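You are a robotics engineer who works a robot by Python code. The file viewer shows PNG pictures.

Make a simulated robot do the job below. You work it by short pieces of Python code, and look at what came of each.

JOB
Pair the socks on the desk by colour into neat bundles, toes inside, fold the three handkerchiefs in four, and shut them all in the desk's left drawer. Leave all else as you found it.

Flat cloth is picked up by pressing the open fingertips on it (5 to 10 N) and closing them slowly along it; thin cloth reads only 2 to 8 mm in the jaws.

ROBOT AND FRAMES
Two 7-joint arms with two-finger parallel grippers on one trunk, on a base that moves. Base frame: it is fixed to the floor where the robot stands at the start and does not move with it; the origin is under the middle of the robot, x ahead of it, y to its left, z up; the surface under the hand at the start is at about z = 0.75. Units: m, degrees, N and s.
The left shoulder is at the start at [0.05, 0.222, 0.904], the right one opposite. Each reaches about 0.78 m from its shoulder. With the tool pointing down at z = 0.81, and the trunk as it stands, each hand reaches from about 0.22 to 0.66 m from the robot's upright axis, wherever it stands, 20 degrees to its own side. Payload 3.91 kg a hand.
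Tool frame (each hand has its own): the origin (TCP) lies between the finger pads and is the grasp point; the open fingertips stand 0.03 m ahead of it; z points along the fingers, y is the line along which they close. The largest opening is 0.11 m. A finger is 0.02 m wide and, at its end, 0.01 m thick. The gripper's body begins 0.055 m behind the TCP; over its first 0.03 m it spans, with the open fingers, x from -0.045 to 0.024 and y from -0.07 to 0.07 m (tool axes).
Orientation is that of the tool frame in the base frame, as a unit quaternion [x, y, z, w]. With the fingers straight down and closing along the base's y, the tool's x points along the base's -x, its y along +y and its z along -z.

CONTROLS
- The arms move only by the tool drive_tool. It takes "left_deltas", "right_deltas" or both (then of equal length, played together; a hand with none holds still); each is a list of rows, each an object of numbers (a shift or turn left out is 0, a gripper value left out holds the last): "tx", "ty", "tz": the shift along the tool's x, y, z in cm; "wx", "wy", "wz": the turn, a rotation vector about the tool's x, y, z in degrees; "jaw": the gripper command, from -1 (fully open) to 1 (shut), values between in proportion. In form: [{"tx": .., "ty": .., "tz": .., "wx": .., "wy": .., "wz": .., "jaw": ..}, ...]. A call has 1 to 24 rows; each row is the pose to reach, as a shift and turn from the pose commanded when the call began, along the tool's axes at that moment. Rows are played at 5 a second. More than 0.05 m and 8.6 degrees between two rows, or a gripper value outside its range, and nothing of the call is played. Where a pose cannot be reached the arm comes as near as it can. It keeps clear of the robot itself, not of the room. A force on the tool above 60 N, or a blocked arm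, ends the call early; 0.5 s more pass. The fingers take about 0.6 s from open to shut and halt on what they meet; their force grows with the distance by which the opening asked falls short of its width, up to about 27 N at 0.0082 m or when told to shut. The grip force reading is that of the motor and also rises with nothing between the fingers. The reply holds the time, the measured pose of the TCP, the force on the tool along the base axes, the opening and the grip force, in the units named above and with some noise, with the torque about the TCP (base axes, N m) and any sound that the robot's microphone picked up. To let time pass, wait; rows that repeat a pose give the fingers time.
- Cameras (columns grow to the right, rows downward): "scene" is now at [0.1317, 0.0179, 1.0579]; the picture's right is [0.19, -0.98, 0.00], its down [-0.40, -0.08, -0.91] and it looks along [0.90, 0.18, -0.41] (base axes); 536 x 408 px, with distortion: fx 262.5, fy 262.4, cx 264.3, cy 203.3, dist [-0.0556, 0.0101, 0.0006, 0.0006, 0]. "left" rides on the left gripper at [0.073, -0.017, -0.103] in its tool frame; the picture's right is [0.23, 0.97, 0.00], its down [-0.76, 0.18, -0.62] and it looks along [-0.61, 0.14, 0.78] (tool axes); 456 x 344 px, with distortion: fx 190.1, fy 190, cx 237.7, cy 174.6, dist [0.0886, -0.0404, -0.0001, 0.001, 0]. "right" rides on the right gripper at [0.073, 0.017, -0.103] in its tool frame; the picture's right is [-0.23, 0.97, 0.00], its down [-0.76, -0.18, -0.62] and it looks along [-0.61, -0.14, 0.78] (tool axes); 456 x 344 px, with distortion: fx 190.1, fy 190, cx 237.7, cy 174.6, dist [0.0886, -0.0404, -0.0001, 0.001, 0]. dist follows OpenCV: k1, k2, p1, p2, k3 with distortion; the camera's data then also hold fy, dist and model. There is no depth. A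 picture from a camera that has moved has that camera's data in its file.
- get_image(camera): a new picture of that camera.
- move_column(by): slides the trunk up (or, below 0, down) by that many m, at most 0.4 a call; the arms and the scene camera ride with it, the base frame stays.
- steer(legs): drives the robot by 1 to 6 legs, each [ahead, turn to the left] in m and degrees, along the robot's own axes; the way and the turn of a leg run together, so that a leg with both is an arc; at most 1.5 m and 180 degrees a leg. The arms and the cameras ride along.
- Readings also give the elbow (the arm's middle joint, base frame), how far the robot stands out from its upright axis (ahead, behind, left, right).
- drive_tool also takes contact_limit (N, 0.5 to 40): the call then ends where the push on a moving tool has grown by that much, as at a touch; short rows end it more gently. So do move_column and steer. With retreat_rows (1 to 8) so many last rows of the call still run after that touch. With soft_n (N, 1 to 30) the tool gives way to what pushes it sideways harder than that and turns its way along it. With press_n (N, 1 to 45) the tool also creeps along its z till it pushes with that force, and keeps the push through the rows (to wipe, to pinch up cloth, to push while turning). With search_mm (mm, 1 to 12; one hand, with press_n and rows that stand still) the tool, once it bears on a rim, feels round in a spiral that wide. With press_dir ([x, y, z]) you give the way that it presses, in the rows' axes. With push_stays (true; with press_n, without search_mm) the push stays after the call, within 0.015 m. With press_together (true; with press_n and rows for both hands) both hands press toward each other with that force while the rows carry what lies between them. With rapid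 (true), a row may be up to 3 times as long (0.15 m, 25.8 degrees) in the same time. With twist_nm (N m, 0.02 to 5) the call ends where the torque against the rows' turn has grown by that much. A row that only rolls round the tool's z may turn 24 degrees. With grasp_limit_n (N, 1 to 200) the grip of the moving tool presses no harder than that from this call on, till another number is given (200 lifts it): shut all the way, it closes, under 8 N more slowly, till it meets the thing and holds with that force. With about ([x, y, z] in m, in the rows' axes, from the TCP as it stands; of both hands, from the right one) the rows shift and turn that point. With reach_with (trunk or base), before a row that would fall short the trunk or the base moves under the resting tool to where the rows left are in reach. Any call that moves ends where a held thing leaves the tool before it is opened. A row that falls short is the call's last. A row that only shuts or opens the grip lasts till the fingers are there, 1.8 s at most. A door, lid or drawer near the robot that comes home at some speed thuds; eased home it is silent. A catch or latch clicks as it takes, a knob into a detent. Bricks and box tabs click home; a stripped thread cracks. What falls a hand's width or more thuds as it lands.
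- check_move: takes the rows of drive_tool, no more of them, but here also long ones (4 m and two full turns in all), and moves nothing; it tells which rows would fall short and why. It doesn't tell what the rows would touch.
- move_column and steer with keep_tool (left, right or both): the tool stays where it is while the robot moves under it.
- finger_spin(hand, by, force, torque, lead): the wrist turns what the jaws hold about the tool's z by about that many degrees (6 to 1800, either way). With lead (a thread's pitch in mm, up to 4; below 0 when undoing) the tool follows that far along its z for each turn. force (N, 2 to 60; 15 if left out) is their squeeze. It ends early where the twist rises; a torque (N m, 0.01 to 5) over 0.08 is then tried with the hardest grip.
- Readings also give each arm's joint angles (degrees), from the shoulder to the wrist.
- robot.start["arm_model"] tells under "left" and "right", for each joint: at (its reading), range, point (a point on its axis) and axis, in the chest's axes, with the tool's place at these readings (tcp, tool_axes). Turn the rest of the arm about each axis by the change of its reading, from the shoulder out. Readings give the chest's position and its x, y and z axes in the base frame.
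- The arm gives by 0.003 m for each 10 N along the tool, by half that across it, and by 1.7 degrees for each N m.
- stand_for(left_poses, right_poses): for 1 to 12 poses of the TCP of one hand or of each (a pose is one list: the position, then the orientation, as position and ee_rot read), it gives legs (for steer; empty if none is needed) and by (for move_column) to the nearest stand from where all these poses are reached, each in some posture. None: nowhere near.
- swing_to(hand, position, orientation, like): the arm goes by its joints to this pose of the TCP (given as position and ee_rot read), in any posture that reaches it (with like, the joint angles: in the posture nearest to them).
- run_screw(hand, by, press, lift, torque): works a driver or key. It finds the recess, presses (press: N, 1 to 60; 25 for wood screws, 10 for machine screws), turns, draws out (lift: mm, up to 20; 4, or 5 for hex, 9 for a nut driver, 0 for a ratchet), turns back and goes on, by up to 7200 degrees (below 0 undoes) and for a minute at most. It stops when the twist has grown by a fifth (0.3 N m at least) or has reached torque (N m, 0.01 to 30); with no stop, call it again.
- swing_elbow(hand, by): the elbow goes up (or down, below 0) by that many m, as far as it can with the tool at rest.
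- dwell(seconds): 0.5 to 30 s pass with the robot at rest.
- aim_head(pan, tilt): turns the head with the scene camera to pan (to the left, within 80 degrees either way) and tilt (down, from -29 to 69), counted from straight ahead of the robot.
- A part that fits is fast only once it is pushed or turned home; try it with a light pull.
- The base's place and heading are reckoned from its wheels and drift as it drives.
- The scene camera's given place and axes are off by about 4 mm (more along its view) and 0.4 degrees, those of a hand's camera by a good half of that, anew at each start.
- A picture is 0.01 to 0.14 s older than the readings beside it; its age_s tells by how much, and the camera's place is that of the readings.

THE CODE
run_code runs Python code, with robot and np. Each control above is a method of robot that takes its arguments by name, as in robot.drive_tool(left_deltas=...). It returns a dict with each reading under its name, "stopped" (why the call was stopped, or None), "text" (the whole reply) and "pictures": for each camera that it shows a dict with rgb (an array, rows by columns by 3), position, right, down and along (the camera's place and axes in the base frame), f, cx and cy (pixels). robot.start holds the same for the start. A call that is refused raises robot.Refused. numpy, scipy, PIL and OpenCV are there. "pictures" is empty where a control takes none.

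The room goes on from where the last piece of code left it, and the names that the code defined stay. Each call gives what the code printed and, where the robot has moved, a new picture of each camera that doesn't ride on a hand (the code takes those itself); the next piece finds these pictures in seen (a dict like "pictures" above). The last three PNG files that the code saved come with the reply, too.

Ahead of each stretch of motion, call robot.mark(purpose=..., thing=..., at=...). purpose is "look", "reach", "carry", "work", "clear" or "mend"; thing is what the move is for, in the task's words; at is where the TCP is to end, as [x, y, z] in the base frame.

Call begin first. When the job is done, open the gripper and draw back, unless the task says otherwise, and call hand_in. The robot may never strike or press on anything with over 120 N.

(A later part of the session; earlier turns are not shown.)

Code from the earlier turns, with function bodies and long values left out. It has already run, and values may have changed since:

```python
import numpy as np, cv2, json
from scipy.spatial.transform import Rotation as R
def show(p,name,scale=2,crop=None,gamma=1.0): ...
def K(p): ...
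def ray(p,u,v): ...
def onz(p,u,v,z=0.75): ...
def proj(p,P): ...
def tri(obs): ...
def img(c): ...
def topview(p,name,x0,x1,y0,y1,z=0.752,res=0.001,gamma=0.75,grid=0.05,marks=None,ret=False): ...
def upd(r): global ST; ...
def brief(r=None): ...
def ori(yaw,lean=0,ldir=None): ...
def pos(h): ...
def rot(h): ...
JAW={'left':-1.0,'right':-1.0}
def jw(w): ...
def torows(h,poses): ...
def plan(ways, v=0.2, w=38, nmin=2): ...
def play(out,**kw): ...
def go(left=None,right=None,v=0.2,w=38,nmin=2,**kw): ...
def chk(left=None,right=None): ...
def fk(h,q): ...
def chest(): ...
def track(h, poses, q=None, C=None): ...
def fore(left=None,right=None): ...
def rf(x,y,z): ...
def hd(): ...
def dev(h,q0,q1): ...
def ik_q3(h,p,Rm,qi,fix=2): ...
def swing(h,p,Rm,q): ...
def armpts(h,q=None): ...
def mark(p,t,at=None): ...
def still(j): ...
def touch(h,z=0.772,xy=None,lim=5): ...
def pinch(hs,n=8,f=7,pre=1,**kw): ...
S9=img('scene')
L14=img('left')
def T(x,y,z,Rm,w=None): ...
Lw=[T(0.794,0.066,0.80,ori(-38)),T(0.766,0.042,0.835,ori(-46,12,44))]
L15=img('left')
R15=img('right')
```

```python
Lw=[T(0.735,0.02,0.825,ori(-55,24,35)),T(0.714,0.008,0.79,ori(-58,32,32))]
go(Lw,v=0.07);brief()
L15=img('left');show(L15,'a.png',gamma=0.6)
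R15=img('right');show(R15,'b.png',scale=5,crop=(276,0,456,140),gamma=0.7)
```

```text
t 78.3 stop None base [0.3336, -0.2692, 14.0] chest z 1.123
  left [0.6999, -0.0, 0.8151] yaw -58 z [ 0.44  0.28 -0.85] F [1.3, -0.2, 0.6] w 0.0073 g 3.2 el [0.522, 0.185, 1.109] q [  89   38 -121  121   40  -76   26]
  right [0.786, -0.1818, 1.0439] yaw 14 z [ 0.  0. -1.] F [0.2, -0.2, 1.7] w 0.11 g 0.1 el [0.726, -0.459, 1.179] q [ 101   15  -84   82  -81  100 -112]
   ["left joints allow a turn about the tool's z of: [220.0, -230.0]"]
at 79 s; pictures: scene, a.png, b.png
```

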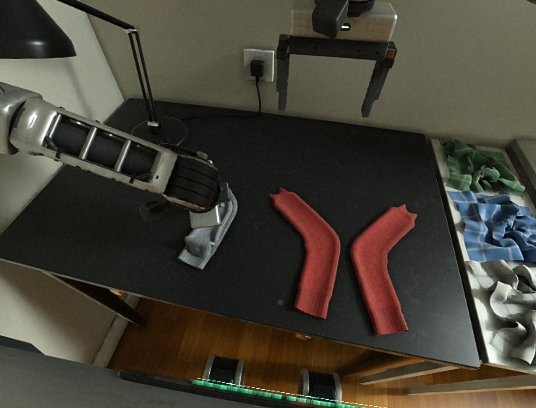

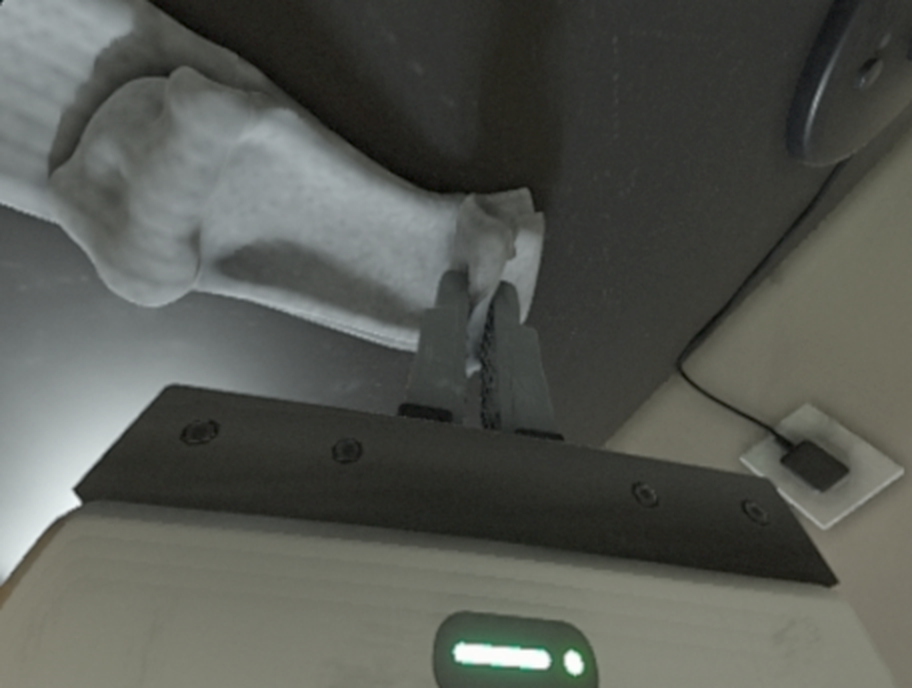

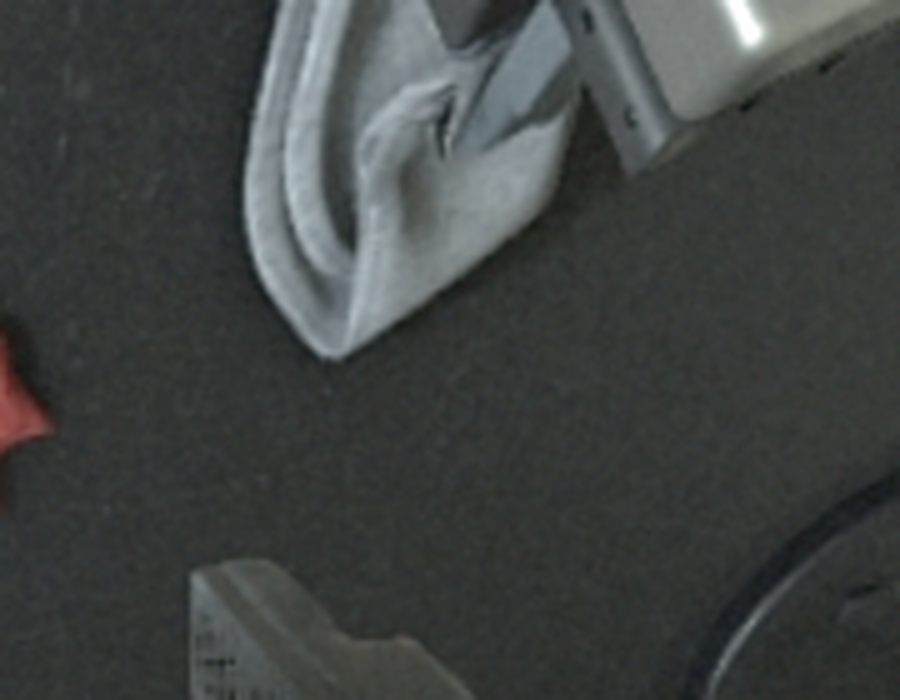

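```python
print('crease',onz(R15,276+335/5,355/5,0.765),onz(R15,276+550/5,205/5,0.765))
Rm=ori(-58,32,32)
go([T(0.712,0.005,0.777,Rm)],v=0.05)
mark('clear','grey socks',(0.62,0,0.88))
go([T(0.712,0.005,0.779,Rm,0.03)],nmin=2)
go([T(0.690,-0.008,0.82,Rm,0.035),((0.61,-0.003,0.875),ori(-85),0.06)],v=0.1);brief()
L16=img('left');show(L16,'a.png',gamma=0.6)
R16=img('right');show(R16,'b.png',scale=5,crop=(276,0,456,140),gamma=0.7)
topview(L16,'c.png',0.54,0.84,-0.1,0.12,res=0.0004,z=0.768,grid=0.02)
```

```text
crease [0.7817 0.0031 0.765 ] [0.7393 0.0553 0.765 ]
t 83.7 stop None base [0.3336, -0.2692, 14.0] chest z 1.1235
  left [0.6103, -0.0034, 0.8758] yaw -85 z [-0. -0. -1.] F [1.6, -0.8, 0.2] w 0.0583 g 0.0 el [0.459, 0.225, 1.154] q [ 102   52 -116  128   85  -72  -25]
  right [0.786, -0.1819, 1.0439] yaw 14 z [ 0.  0. -1.] F [0.0, 0.0, 2.2] w 0.11 g 0.1 el [0.726, -0.459, 1.18] q [ 101   15  -84   82  -81  100 -112]
   ["left joints allow a turn about the tool's z of: [140.0, -190.0]"]
at 84 s; pictures: scene, a.png, b.png, c.png
```

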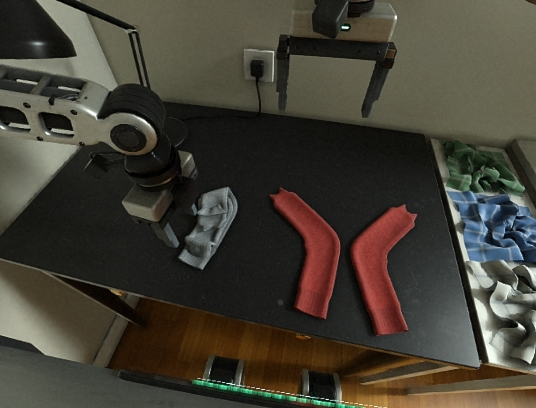

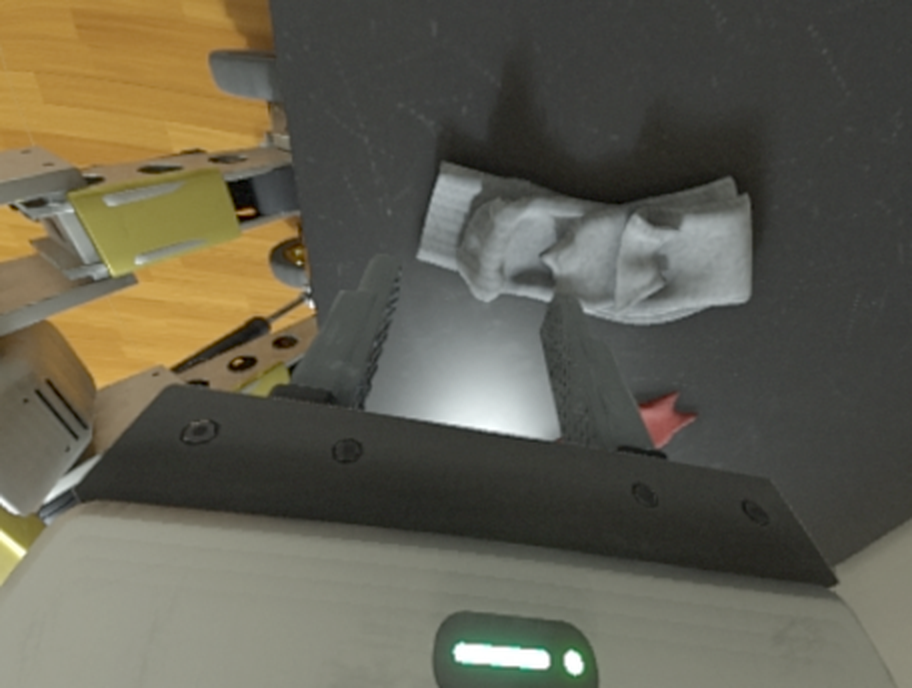

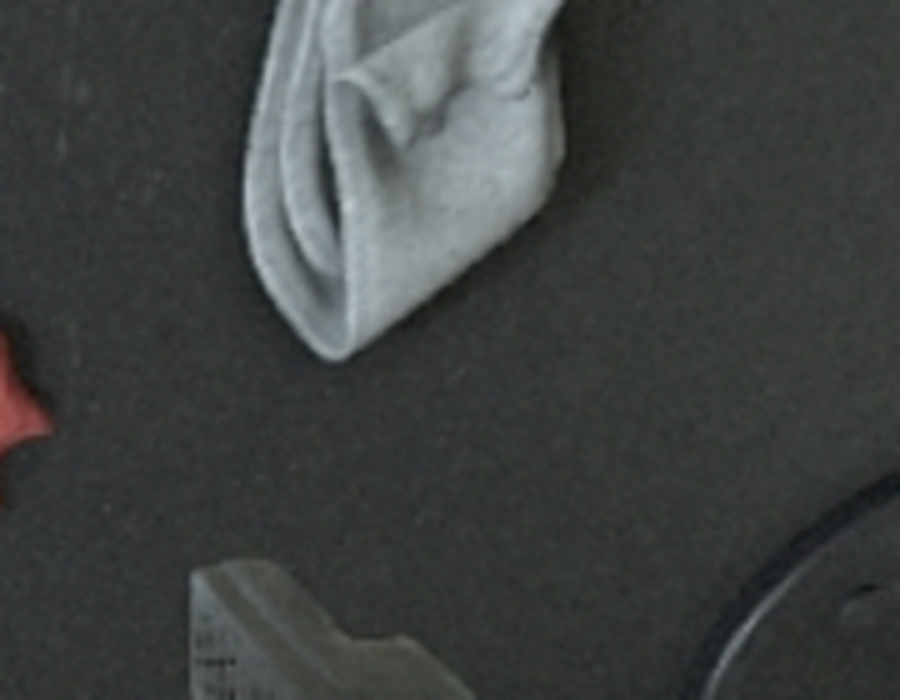

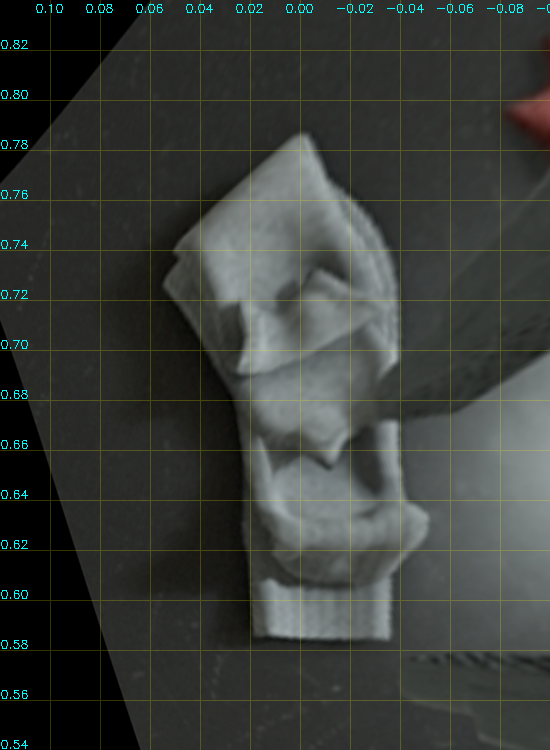

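```python
S10=img('scene')
print('spike',tri([(L16,332.5,142.5),(R16,357,29)]))
print('fold corner',tri([(L16,308.5,156),(R16,343.4,15.6)]))
print('spike2',tri([(L16,338,116),(R16,382,18.5)]))
print('crease corner',tri([(L16,375,150),(R16,343,71)]))
show(L16,'a.png',scale=5,crop=(195,65,395,185),gamma=0.7)
show(S10,'b.png',scale=8,crop=(165,175,255,280),gamma=0.7)
```

```text
spike (array([ 0.7246, -0.0033,  0.7799]), [array([-1. ,  0.1]), array([0.3, 0.6])])
fold corner (array([ 0.7096, -0.0284,  0.7784]), [array([-0.9,  0.1]), array([0.3, 0.8])])
spike2 (array([0.7112, 0.026 , 0.7816]), [array([ 0.4, -0.1]), array([-0.1, -0.2])])
crease corner (array([0.7814, 0.0003, 0.7739]), [array([-1.8,  0.2]), array([0.6, 0.9])])
at 84 s; pictures: a.png, b.png
```

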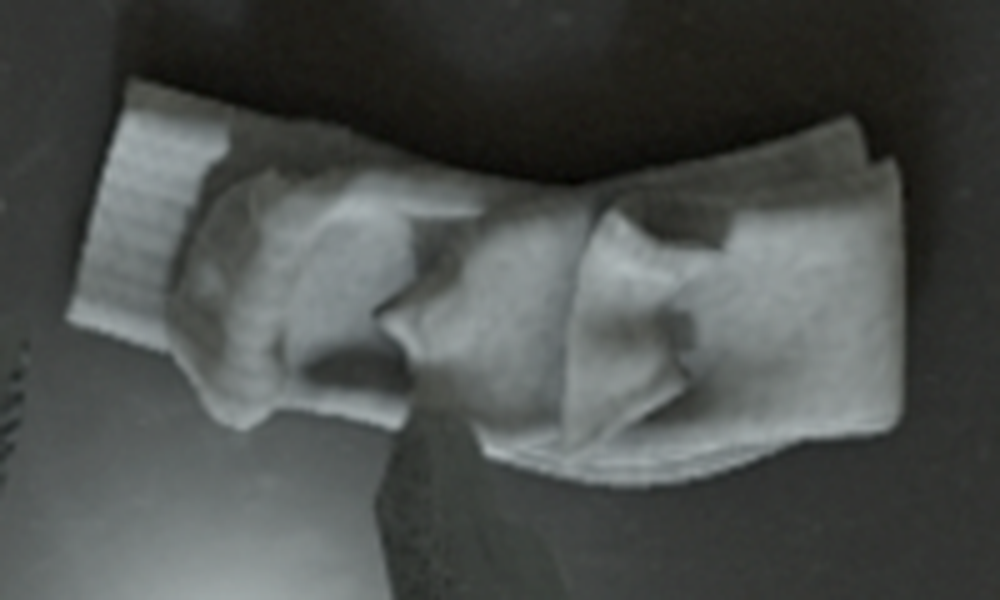

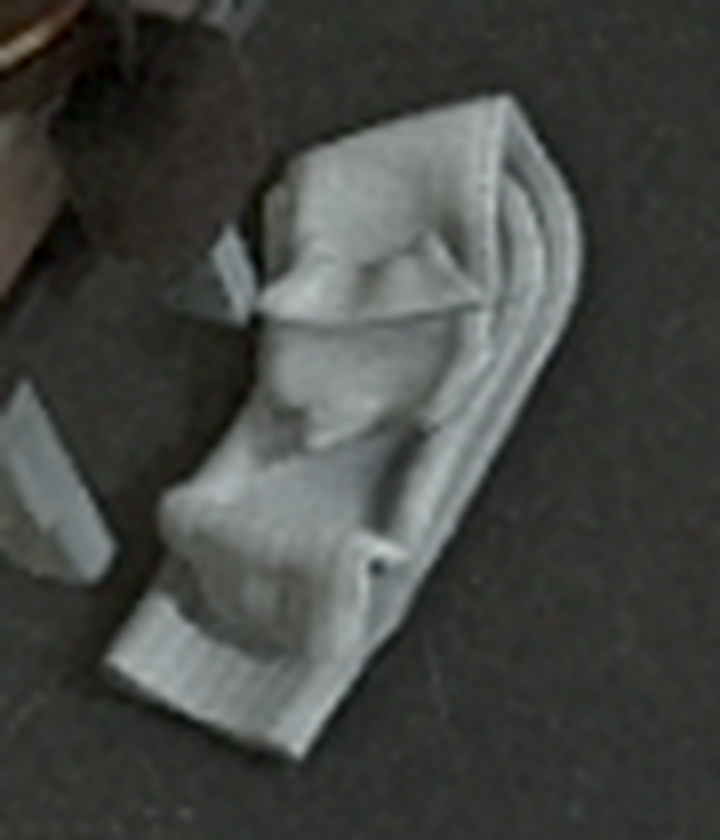

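```python
def pinch(hs,n=8,f=7,pre=1,keep=None,**kw):
    # keep: {hand: base-frame direction of the finger that is to stay where it is}
    if isinstance(hs,str): hs=[hs]
    D={}
    for h in hs:
        w0=(1-JAW[h])/2*0.11;rows=[still(JAW[h])]*pre
        s=0 if not keep or h not in keep else np.sign(rot(h).as_matrix()[:2,1]@np.array(keep[h][:2]))
        yv=rot(h).as_matrix()[:,1].copy();yv[2]=0;yv/=np.linalg.norm(yv);t=rot(h).inv().apply(yv)*s*max(w0-0.006,0)/2*100
        for i in range(1,n+1):
            k=i/n;rows.append(dict(tx=float(t[0]*k),ty=float(t[1]*k),tz=float(t[2]*k),wx=0,wy=0,wz=0,jaw=float(JAW[h]+(1-JAW[h])*k)))
        rows+= [dict(rows[-1])]*2
        D[h+'_deltas']=rows
    r=upd(robot.drive_tool(**D,press_n=f,**kw))
    for h in hs: JAW[h]=1.0
    return r
Rm=ori(-90,3,0)
mark('reach','grey socks',(0.611,-0.008,0.784))
go([T(0.612,-0.008,0.80,Rm,0.064),T(0.612,-0.008,0.767,Rm,0.064)],v=0.1)
touch('left');brief()
mark('work','grey socks',pos('left')+[0.028,0,0])
pinch('left',n=10,keep={'left':(1,0)});brief()
L17=img('left');show(L17,'a.png',gamma=0.6)
```

```text
t 86.6 stop stopped in row 5 (left hand): the force on the tool changed by as much as was asked; the commanded pose now lies on the row's line, as far along as the tool got base [0.3336, -0.2693, 14.0] chest z 1.1232
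  left [0.611, -0.008, 0.7829] yaw -90 z [ 0.06  0.   -1.  ] F [-0.5, -0.3, 3.2] w 0.0642 g 0.0 el [0.48, 0.215, 1.1099] q [  89   48 -123  123   67  -62  -22]
  right [0.7859, -0.182, 1.0439] yaw 14 z [ 0.  0. -1.] F [-0.3, 1.7, 2.4] w 0.11 g 0.0 el [0.726, -0.459, 1.179] q [ 101   15  -84   82  -81  100 -112]
   ["left joints allow a turn about the tool's z of: [160.0, -200.0]", "stopped in row 5 (left hand): the force on the tool changed by as much as was asked; the commanded pose now lies on the row's line, as far along as the tool got"]
t 89.4 stop None base [0.3336, -0.2693, 14.0] chest z 1.1233
  left [0.6394, -0.0076, 0.7841] yaw -90 z [ 0.06  0.   -1.  ] F [-1.9, -1.6, 6.7] w 0.0079 g 5.9 el [0.493, 0.207, 1.111] q [  89   45 -121  117   70  -61  -26]
  right [0.7857, -0.1821, 1.0441] yaw 14 z [ 0.  0. -1.] F [0.0, 1.4, 2.5] w 0.11 g 0.0 el [0.726, -0.459, 1.179] q [ 101   15  -84   82  -81  100 -112]
   ["left joints allow a turn about the tool's z of: [150.0, -210.0]"]
at 89 s; pictures: scene, a.png
```

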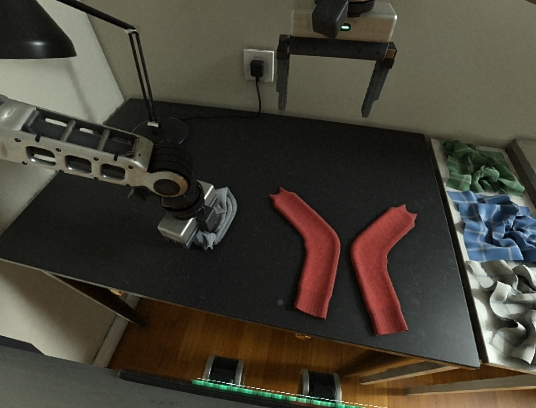

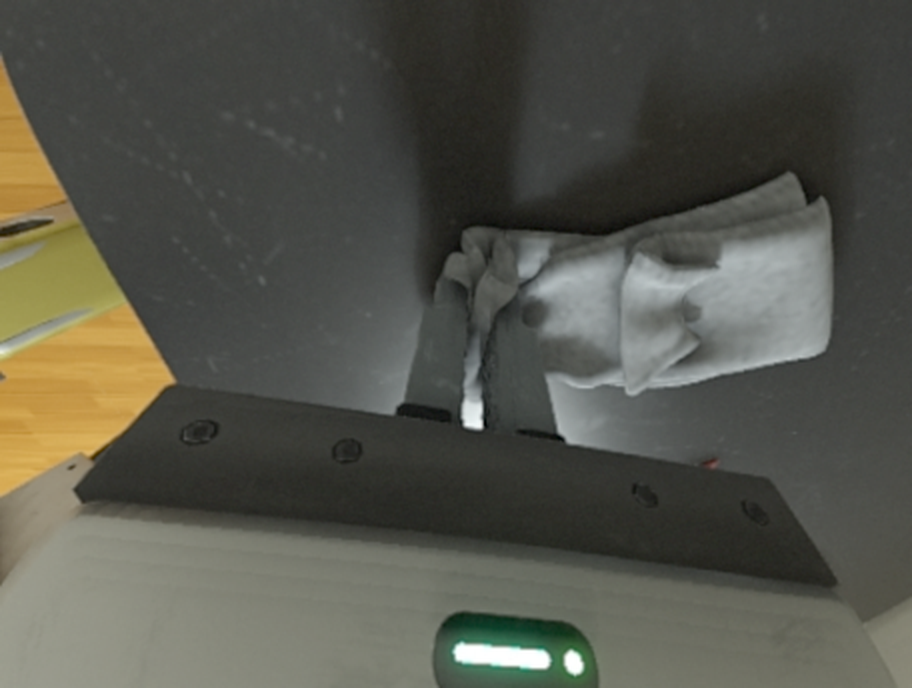

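```python
Lw=[T(0.648,-0.007,0.795,ori(-88)),T(0.68,0.0,0.818,ori(-82,12,188)),T(0.715,0.007,0.798,ori(-78,24,192))]
mark('work','grey socks',Lw[-1][0])
go(Lw,v=0.06);brief()
L17=img('left');show(L17,'a.png',gamma=0.6)
S10=img('scene');show(S10,'b.png',scale=8,crop=(165,165,255,270),gamma=0.7)
```

```text
t 92.4 stop None base [0.3336, -0.2692, 14.0] chest z 1.1196
  left [0.7271, 0.0086, 0.8232] yaw -78 z [-0.4  -0.08 -0.91] F [-1.7, 0.6, 3.0] w 0.0076 g 4.6 el [0.562, 0.141, 1.104] q [  88   27 -112   72  112  -86  -52]
  right [0.7859, -0.1818, 1.044] yaw 14 z [ 0.  0. -1.] F [-1.7, 0.8, 2.4] w 0.11 g 0.0 el [0.726, -0.459, 1.178] q [ 101   15  -84   81  -81  101 -112]
   ["left joints allow a turn about the tool's z of: [120.0, -230.0]"]
at 93 s; pictures: scene, a.png, b.png
```

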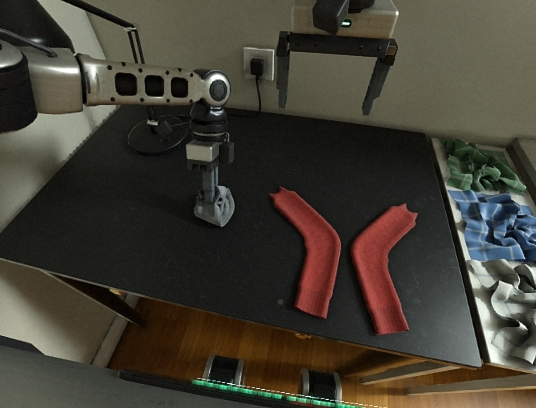

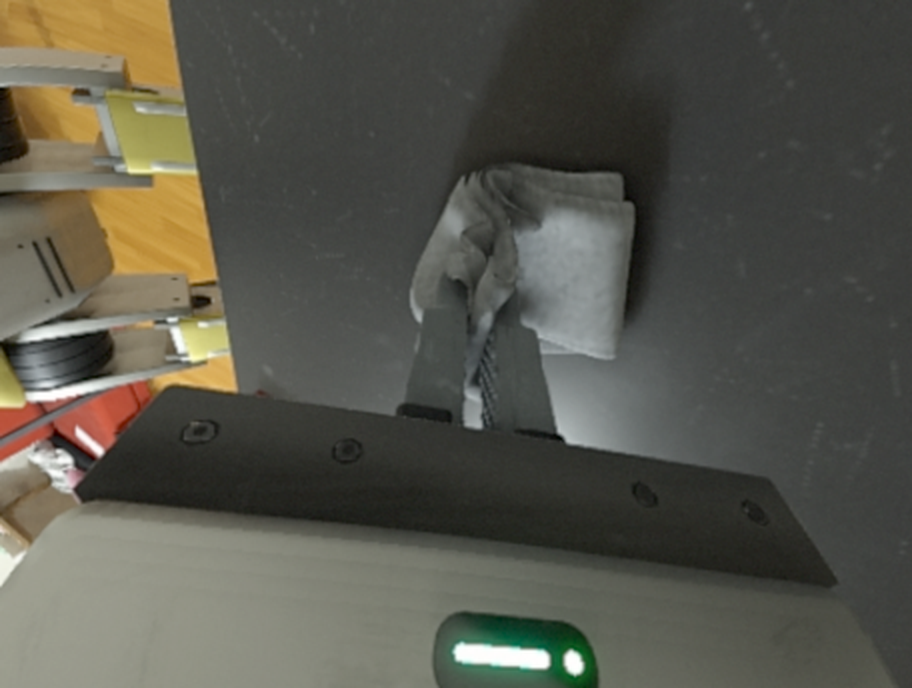

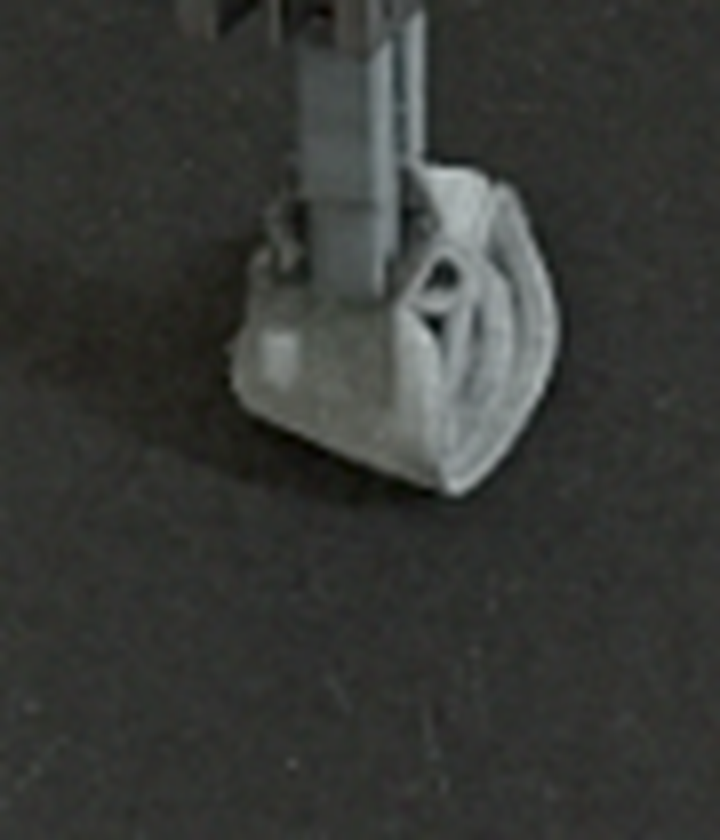

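```python
go([T(0.726,0.010,0.787,ori(-78,14,192))],v=0.05)
mark('clear','grey socks',(0.78,0.02,0.87))
go([T(0.737,0.012,0.788,ori(-78,4,192),0.03),T(0.783,0.022,0.788,ori(-78),0.03),T(0.79,0.022,0.84,ori(-78),0.04)],v=0.05);brief()
L17=img('left');show(L17,'a.png',gamma=0.6)
S10=img('scene');show(S10,'b.png',scale=8,crop=(165,165,255,270),gamma=0.7)
R17=img('right');show(R17,'c.png',scale=5,crop=(276,0,456,140),gamma=0.7)
```

```text
t 96.8 stop None base [0.3336, -0.2692, 14.0] chest z 1.1226
  left [0.7899, 0.0212, 0.871] yaw -78 z [ 0.01  0.   -1.  ] F [0.1, -0.6, -0.6] w 0.0406 g 0.1 el [0.548, 0.157, 1.144] q [  96   31 -112   81   98  -72  -44]
  right [0.7861, -0.1819, 1.044] yaw 14 z [ 0.  0. -1.] F [-0.9, 0.4, 1.2] w 0.11 g 0.0 el [0.726, -0.459, 1.179] q [ 101   15  -84   82  -81  100 -112]
   ["left joints allow a turn about the tool's z of: [120.0, -220.0]"]
at 97 s; pictures: scene, a.png, b.png, c.png
```

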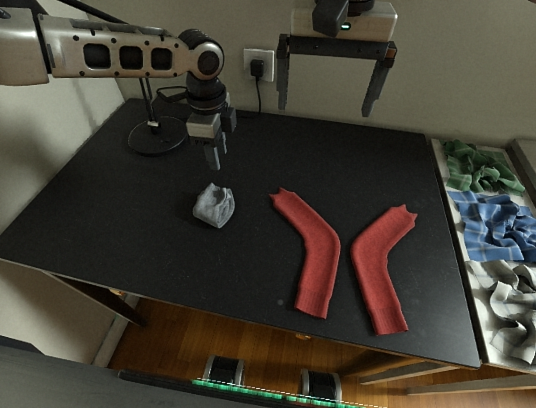

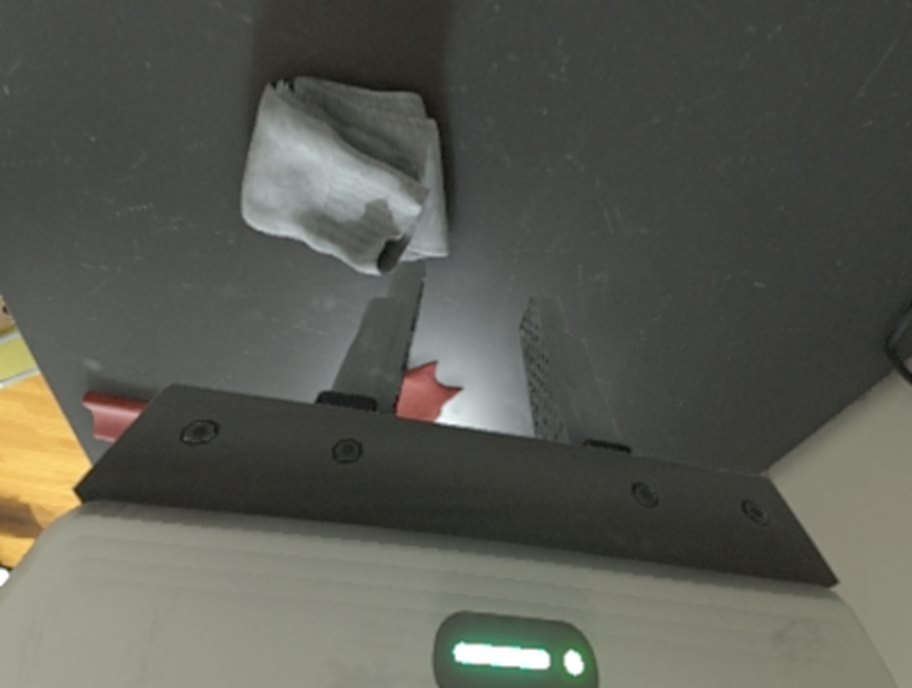

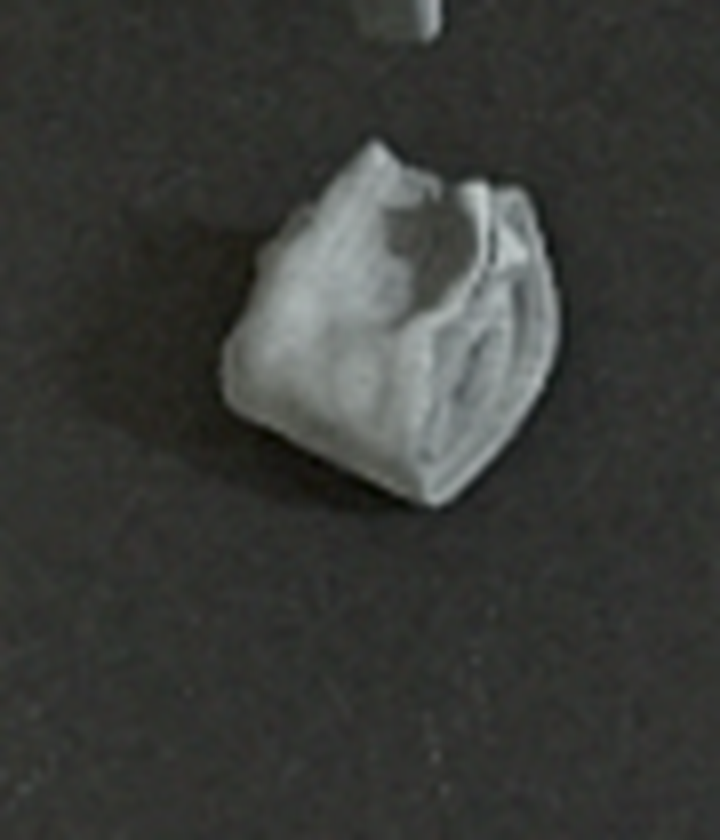

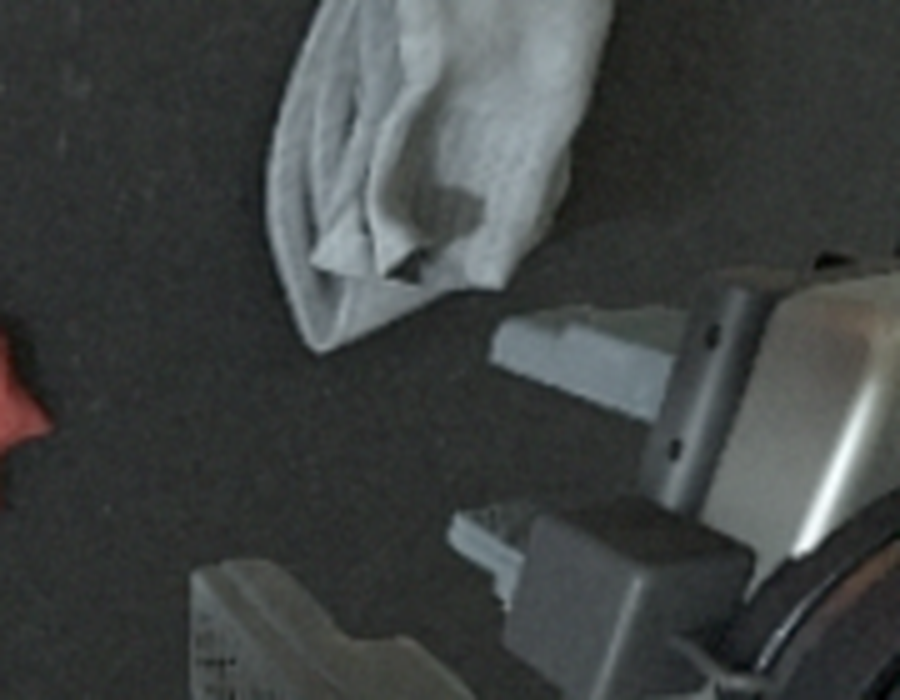

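```python
Lw=[((0.66,-0.15,0.87),ori(-35),0.04),((0.642,-0.402,0.825),ori(0),0.04)]
Rw=[((0.85,-0.35,0.93),ori(4),0.06),((0.858,-0.411,0.825),ori(0),0.04)]
fore(Lw,Rw);c=chk(Lw,Rw)
if 'short' not in c['text']:
    mark('reach','red sock',(0.642,-0.402,0.783))
    go(Lw,Rw);brief()
    L18=img('left');R18=img('right')
    topview(L18,'a.png',0.56,0.76,-0.5,-0.2,res=0.0004,z=0.76,grid=0.02)
    topview(R18,'b.png',0.72,0.94,-0.5,-0.06,res=0.0005,z=0.76,grid=0.02)
    topview(S10,'c.png',0.54,0.94,-0.5,-0.06,res=0.0005,z=0.76,grid=0.02)
```

```text
left [0.776 0.01  0.871] [  97   32 -112   86   97  -72  -37] el [0.54 0.16 1.15] e 0.000
left [ 0.698 -0.069  0.871] [ 101   30 -115  108   93  -69    7] el [0.55 0.16 1.16] e 0.000
left [ 0.658 -0.163  0.87 ] [ 100   17 -113  112   92  -68   46] el [0.59 0.1  1.17] e 0.000
left [ 0.647 -0.27   0.855] [  96   -3 -110  101   93  -69   71] el [ 0.62 -0.    1.15] e 0.000
left [ 0.642 -0.402  0.825] [ 64 -23 -90  74  65 -93  83] el [ 0.59 -0.11  1.01] e 0.012
right [ 0.793 -0.199  1.035] [ 100   18  -84   84  -82  100 -113] el [ 0.73 -0.48  1.17] e 0.000
right [ 0.832 -0.293  0.978] [  94   35  -87   91  -87   95 -118] el [ 0.72 -0.56  1.14] e 0.000
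right [ 0.851 -0.355  0.923] [  89   44  -90   93  -91   89 -121] el [ 0.7  -0.6   1.12] e 0.000
right [ 0.856 -0.393  0.874] [  84   49  -92   93  -94   83 -124] el [ 0.69 -0.62  1.1 ] e 0.000
right [ 0.858 -0.411  0.825] [  79   50  -94   90  -97   77 -125] el [ 0.68 -0.63  1.08] e 0.000
check: left hand would fall short: row 14 (row 14: joint 2 at its end (1 is at the shoulder); short by 0.004 m and 0.0 degrees; no clear posture reaches the last pose from here; it does with the tool turned by [-15.0, 0.0, 0.0] degrees about the base axes; with reach_with the robot looks for a place from which the rows are in reach)
at 97 s; pictures: scene
```

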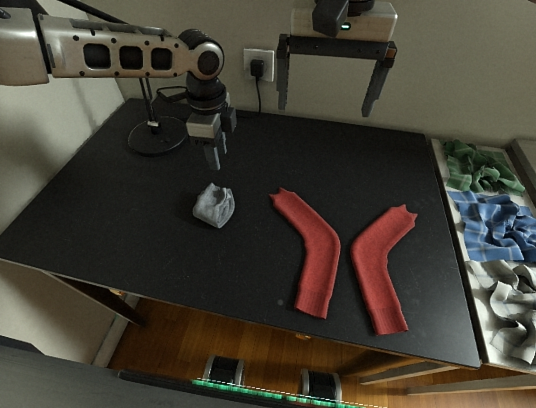

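```python
def Cof(x,y,hdg,z=1.124): return np.array([x,y,z]),R.from_euler('z',hdg,degrees=True).as_matrix()
NOM={'left':[95,35,-105,95,90,-72,30],'right':[85,35,-95,85,-90,78,-125]}
def feas(h,poses,C,q=None):
    out=[]
    for p,Rm,*_ in poses:
        t=track(h,[(p,Rm)]*3,q=q or NOM[h],C=C)[-1];out.append(t)
        print(' ',h,np.round(p,3),np.round(t[0]).astype(int),'el',np.round(t[1],2),'e %.3f'%t[2])
for hh in (4,0,-4):
    print(hh);C=Cof(0.3336,-0.2692,hh)
    feas('left',[((0.642,-0.402,0.783),ori(0)),((0.62,-0.24,0.80),ori(31))],C)
    feas('right',[((0.858,-0.411,0.783),ori(0)),((0.79,-0.105,0.80),ori(31))],C)
```

```text
4
  left [ 0.642 -0.402  0.783] [ 55 -13 -86  80  54 -95  86] el [ 0.61 -0.12  0.96] e 0.000
  left [ 0.62 -0.24  0.8 ] [  34   13  -65  116   40 -114  106] el [0.54 0.02 0.89] e 0.000
  right [ 0.858 -0.411  0.783] [  78   31 -100   75  -96   72 -130] el [ 0.67 -0.61  1.07] e 0.000
  right [ 0.79  -0.105  0.8  ] [  75  -19  -96   41  -99   79 -146] el [ 0.65 -0.35  1.05] e 0.000
0
  left [ 0.642 -0.402  0.783] [ 54  -9 -84  83  53 -96  89] el [ 0.62 -0.11  0.95] e 0.000
  left [ 0.62 -0.24  0.8 ] [  33   16  -63  119   40 -115  108] el [0.55 0.02 0.88] e 0.000
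  right [ 0.858 -0.411  0.783] [  78   24 -100   69  -95   72 -133] el [ 0.66 -0.6   1.06] e 0.000
  right [ 0.79  -0.105  0.8  ] [  72  -23  -90   32 -106   80 -151] el [ 0.64 -0.36  1.04] e 0.041
-4
  left [ 0.642 -0.402  0.783] [ 52  -5 -82  87  52 -98  91] el [ 0.63 -0.11  0.95] e 0.000
  left [ 0.62 -0.24  0.8 ] [  31   20  -62  122   40 -115  111] el [0.56 0.02 0.88] e 0.000
  right [ 0.858 -0.411  0.783] [  78   18  -99   63  -95   73 -137] el [ 0.64 -0.59  1.06] e 0.000
  right [ 0.79  -0.105  0.8  ] [  71  -23  -90   27 -106   80 -154] el [ 0.63 -0.38  1.04] e 0.106
at 97 s; pictures: none, as the robot has not moved
```

```python
mark('reach','red sock',(0.642,-0.402,0.783))
upd(robot.steer(legs=[[0,-9]]));brief()
Lw=[((0.69,-0.20,0.87),ori(-40),0.04),((0.642,-0.402,0.825),ori(0),0.04)]
Rw=[((0.855,-0.385,0.92),ori(2),0.06),((0.858,-0.411,0.825),ori(0),0.04)]
c=chk(Lw,Rw)
if 'short' not in c['text']:
    go(Lw,Rw);brief()
    L18=img('left');R18=img('right')
    topview(L18,'a.png',0.56,0.76,-0.5,-0.2,res=0.0004,z=0.76,grid=0.02)
    topview(R18,'b.png',0.72,0.94,-0.5,-0.06,res=0.0005,z=0.76,grid=0.02)
    topview(S10,'c.png',0.54,0.94,-0.5,-0.06,res=0.0005,z=0.76,grid=0.02)
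```

```text
t 98.0 stop None base [0.3291, -0.2644, 4.9] chest z 1.1226
  left [0.8299, -0.0552, 0.8706] yaw -87 z [ 0.01  0.   -1.  ] F [0.5, -0.7, 0.3] w 0.0406 g 0.1 el [0.613, 0.117, 1.144] q [  96   31 -112   81   98  -72  -44]
  right [0.7936, -0.2547, 1.0441] yaw 5 z [ 0.  0. -1.] F [-0.3, -0.4, 2.5] w 0.11 g 0.0 el [0.691, -0.519, 1.179] q [ 101   15  -84   82  -81  100 -112]
check: every row is in reach
t 101.2 stop None base [0.3291, -0.2645, 4.9] chest z 1.1204
  left [0.6413, -0.4025, 0.8253] yaw -0 z [-0.   -0.01 -1.  ] F [0.1, 0.2, 2.0] w 0.0406 g 0.1 el [0.647, -0.129, 1.11] q [  89  -18 -110   82   92  -70   95]
  right [0.8577, -0.4113, 0.8242] yaw -0 z [ 0. -0. -1.] F [-0.5, 0.4, 2.0] w 0.0389 g 0.0 el [0.663, -0.616, 1.071] q [  79   35  -93   80  -97   79 -130]
   ["left joints allow a turn about the tool's z of: [260.0, -80.0]", "right joints allow a turn about the tool's z of: [300.0, -40.0]"]
at 101 s; pictures: scene, a.png, b.png, c.png
```

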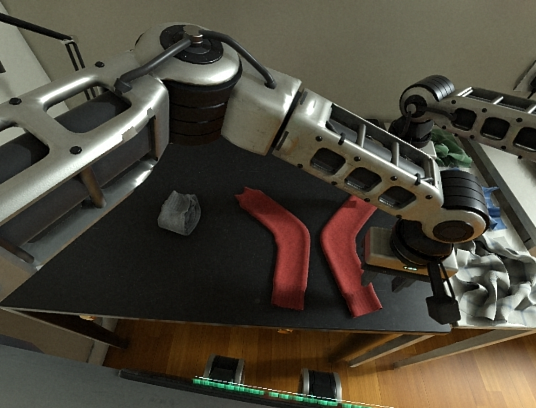

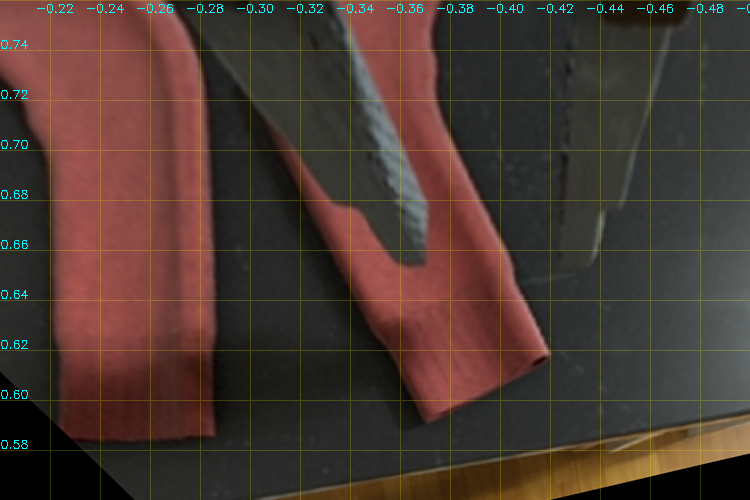

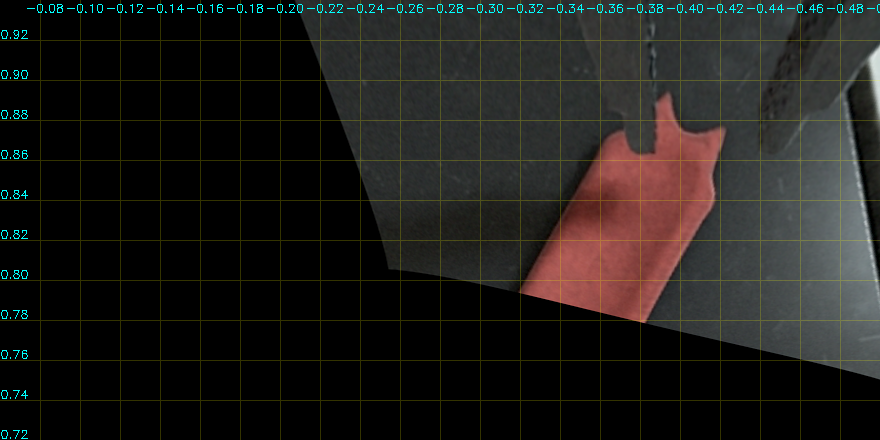

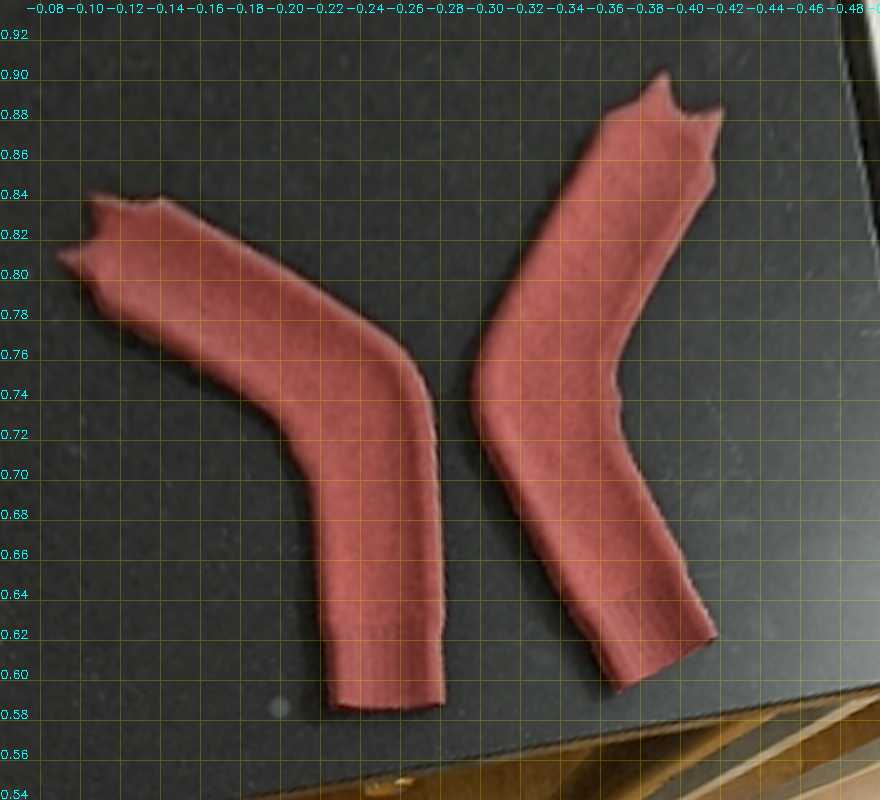

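```python
go([((0.634,-0.401,0.7865),ori(0),0.04)],[((0.845,-0.408,0.7865),ori(0),0.04)],v=0.06);brief()
mark('work','red sock',(0.634,-0.384,0.783))
pinch(['left','right'],n=8,pre=3,keep={'left':(0,1),'right':(0,1)});brief()
L19=img('left');R19=img('right');show(L19,'a.png',gamma=0.6);show(R19,'b.png',gamma=0.6)
```

```text
t 102.6 stop None base [0.3291, -0.2645, 4.9] chest z 1.1225
  left [0.6343, -0.4008, 0.7865] yaw 0 z [ 0.  0. -1.] F [0.8, -1.3, 2.0] w 0.0406 g 0.0 el [0.643, -0.132, 1.08] q [  83  -19 -112   80   86  -69   97]
  right [0.845, -0.4077, 0.7867] yaw 0 z [-0. -0. -1.] F [-1.1, -0.3, 1.6] w 0.0389 g 0.1 el [0.66, -0.614, 1.055] q [  75   34  -95   80 -100   75 -128]
   ["left joints allow a turn about the tool's z of: [260.0, -100.0]", "right joints allow a turn about the tool's z of: [300.0, -40.0]"]
t 105.4 stop None base [0.3291, -0.2645, 4.9] chest z 1.1225
  left [0.6341, -0.3841, 0.7823] yaw 0 z [ 0.01  0.   -1.  ] F [0.6, -2.5, 5.6] w 0.0034 g 26.8 el [0.648, -0.117, 1.08] q [  83  -16 -113   84   84  -68   98]
  right [0.8454, -0.3911, 0.7811] yaw 0 z [ 0.01  0.01 -1.  ] F [-2.1, -2.4, 7.0] w 0.0029 g 27.3 el [0.664, -0.603, 1.05] q [  74   32  -95   78 -101   74 -127]
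   ["left joints allow a turn about the tool's z of: [270.0, -100.0]", "right joints allow a turn about the tool's z of: [300.0, -40.0]"]
at 105 s; pictures: scene, a.png, b.png
```

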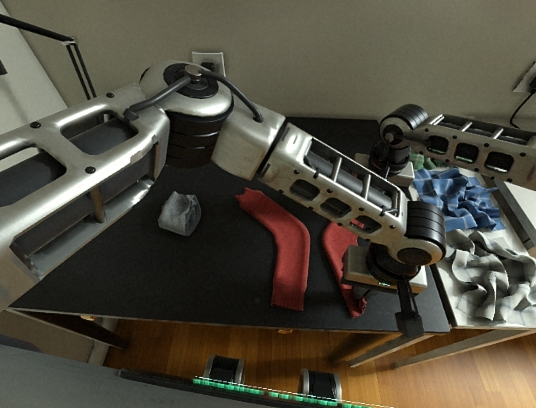

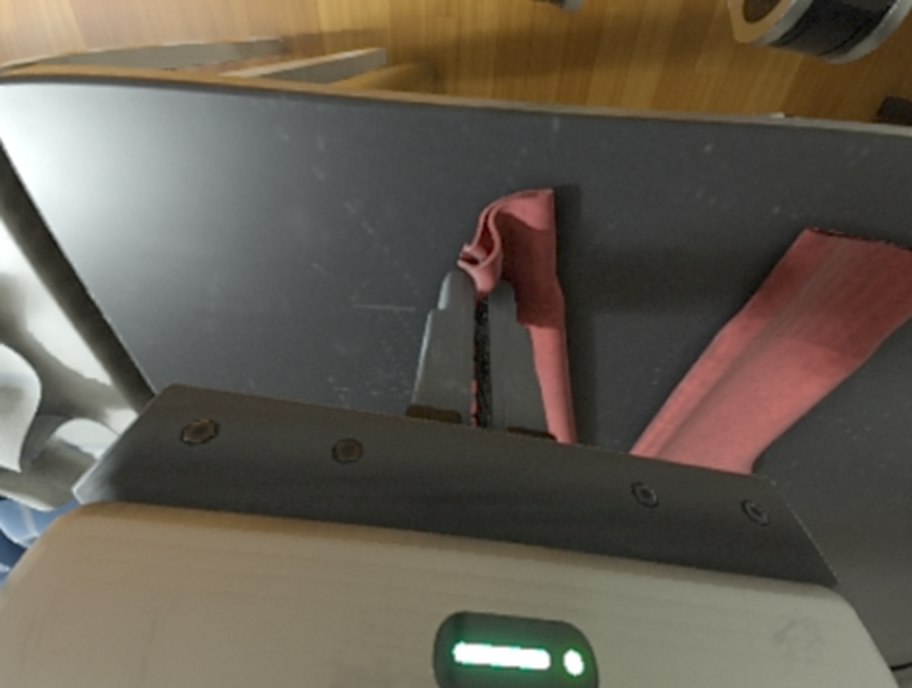

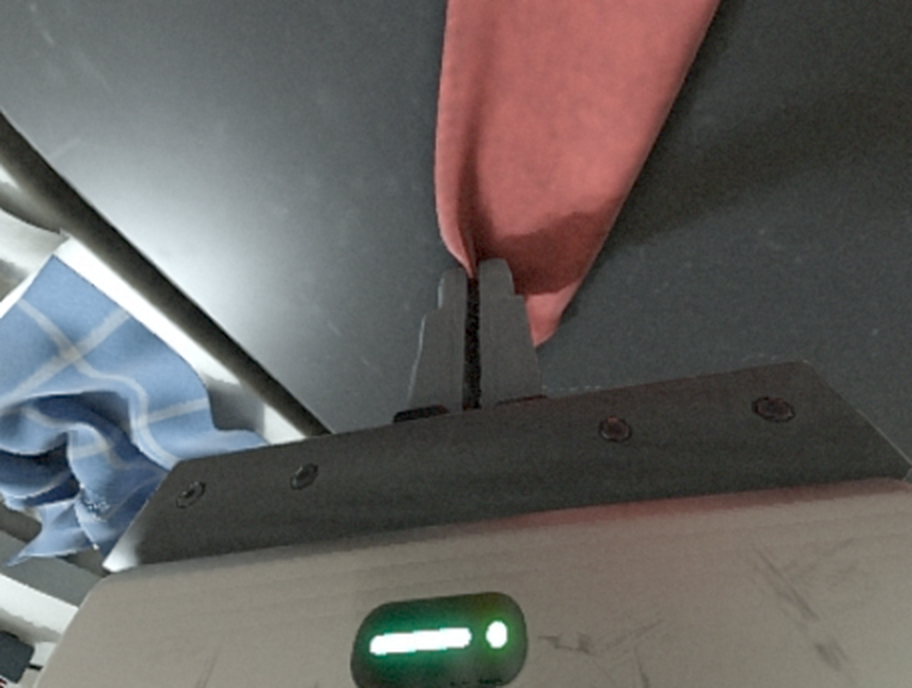

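```python
n3=np.array([0.555,-0.832]);b1=np.array([0.616,-0.250]);b2=np.array([0.792,-0.134])
def pg(n,z,w=None,yaw=31): return T(*(b1+n*n3),z,ori(yaw),w),T(*(b2+n*n3),z,ori(yaw),w)
Lw=[T(0.636,-0.365,0.81,ori(1)),T(0.648,-0.335,0.872,ori(14)),pg(0.08,0.875)[0]]
Rw=[T(0.846,-0.367,0.81,ori(1)),T(0.852,-0.29,0.872,ori(14)),pg(0.08,0.875)[1]]
c=chk(Lw,Rw)
mark('carry','red sock',pg(0,0.772)[0][0])
go(Lw,Rw,v=0.1);brief()
L19=img('left');R19=img('right');show(L19,'a.png',gamma=0.6);show(R19,'b.png',gamma=0.6)
S11=img('scene');show(S11,'c.png',scale=5,crop=(220,140,400,330),gamma=0.7)
```

```text
check: every row is in reach
t 108.7 stop None base [0.3291, -0.2645, 4.9] chest z 1.1228
  left [0.6622, -0.3168, 0.9021] yaw 31 z [-0.01  0.   -1.  ] F [-1.0, -1.4, 0.6] w 0.0034 g 26.7 el [0.659, -0.035, 1.151] q [  96    0 -101   99   95  -78  124]
  right [0.8374, -0.1996, 0.9014] yaw 31 z [-0. -0. -1.] F [-1.0, -0.1, -1.3] w 0.0029 g 26.9 el [0.695, -0.45, 1.103] q [  86    2  -90   62  -93   88 -146]
   ["left joints allow a turn about the tool's z of: [290.0, -50.0]", "right joints allow a turn about the tool's z of: [320.0, -20.0]"]
at 109 s; pictures: scene, a.png, b.png, c.png
```

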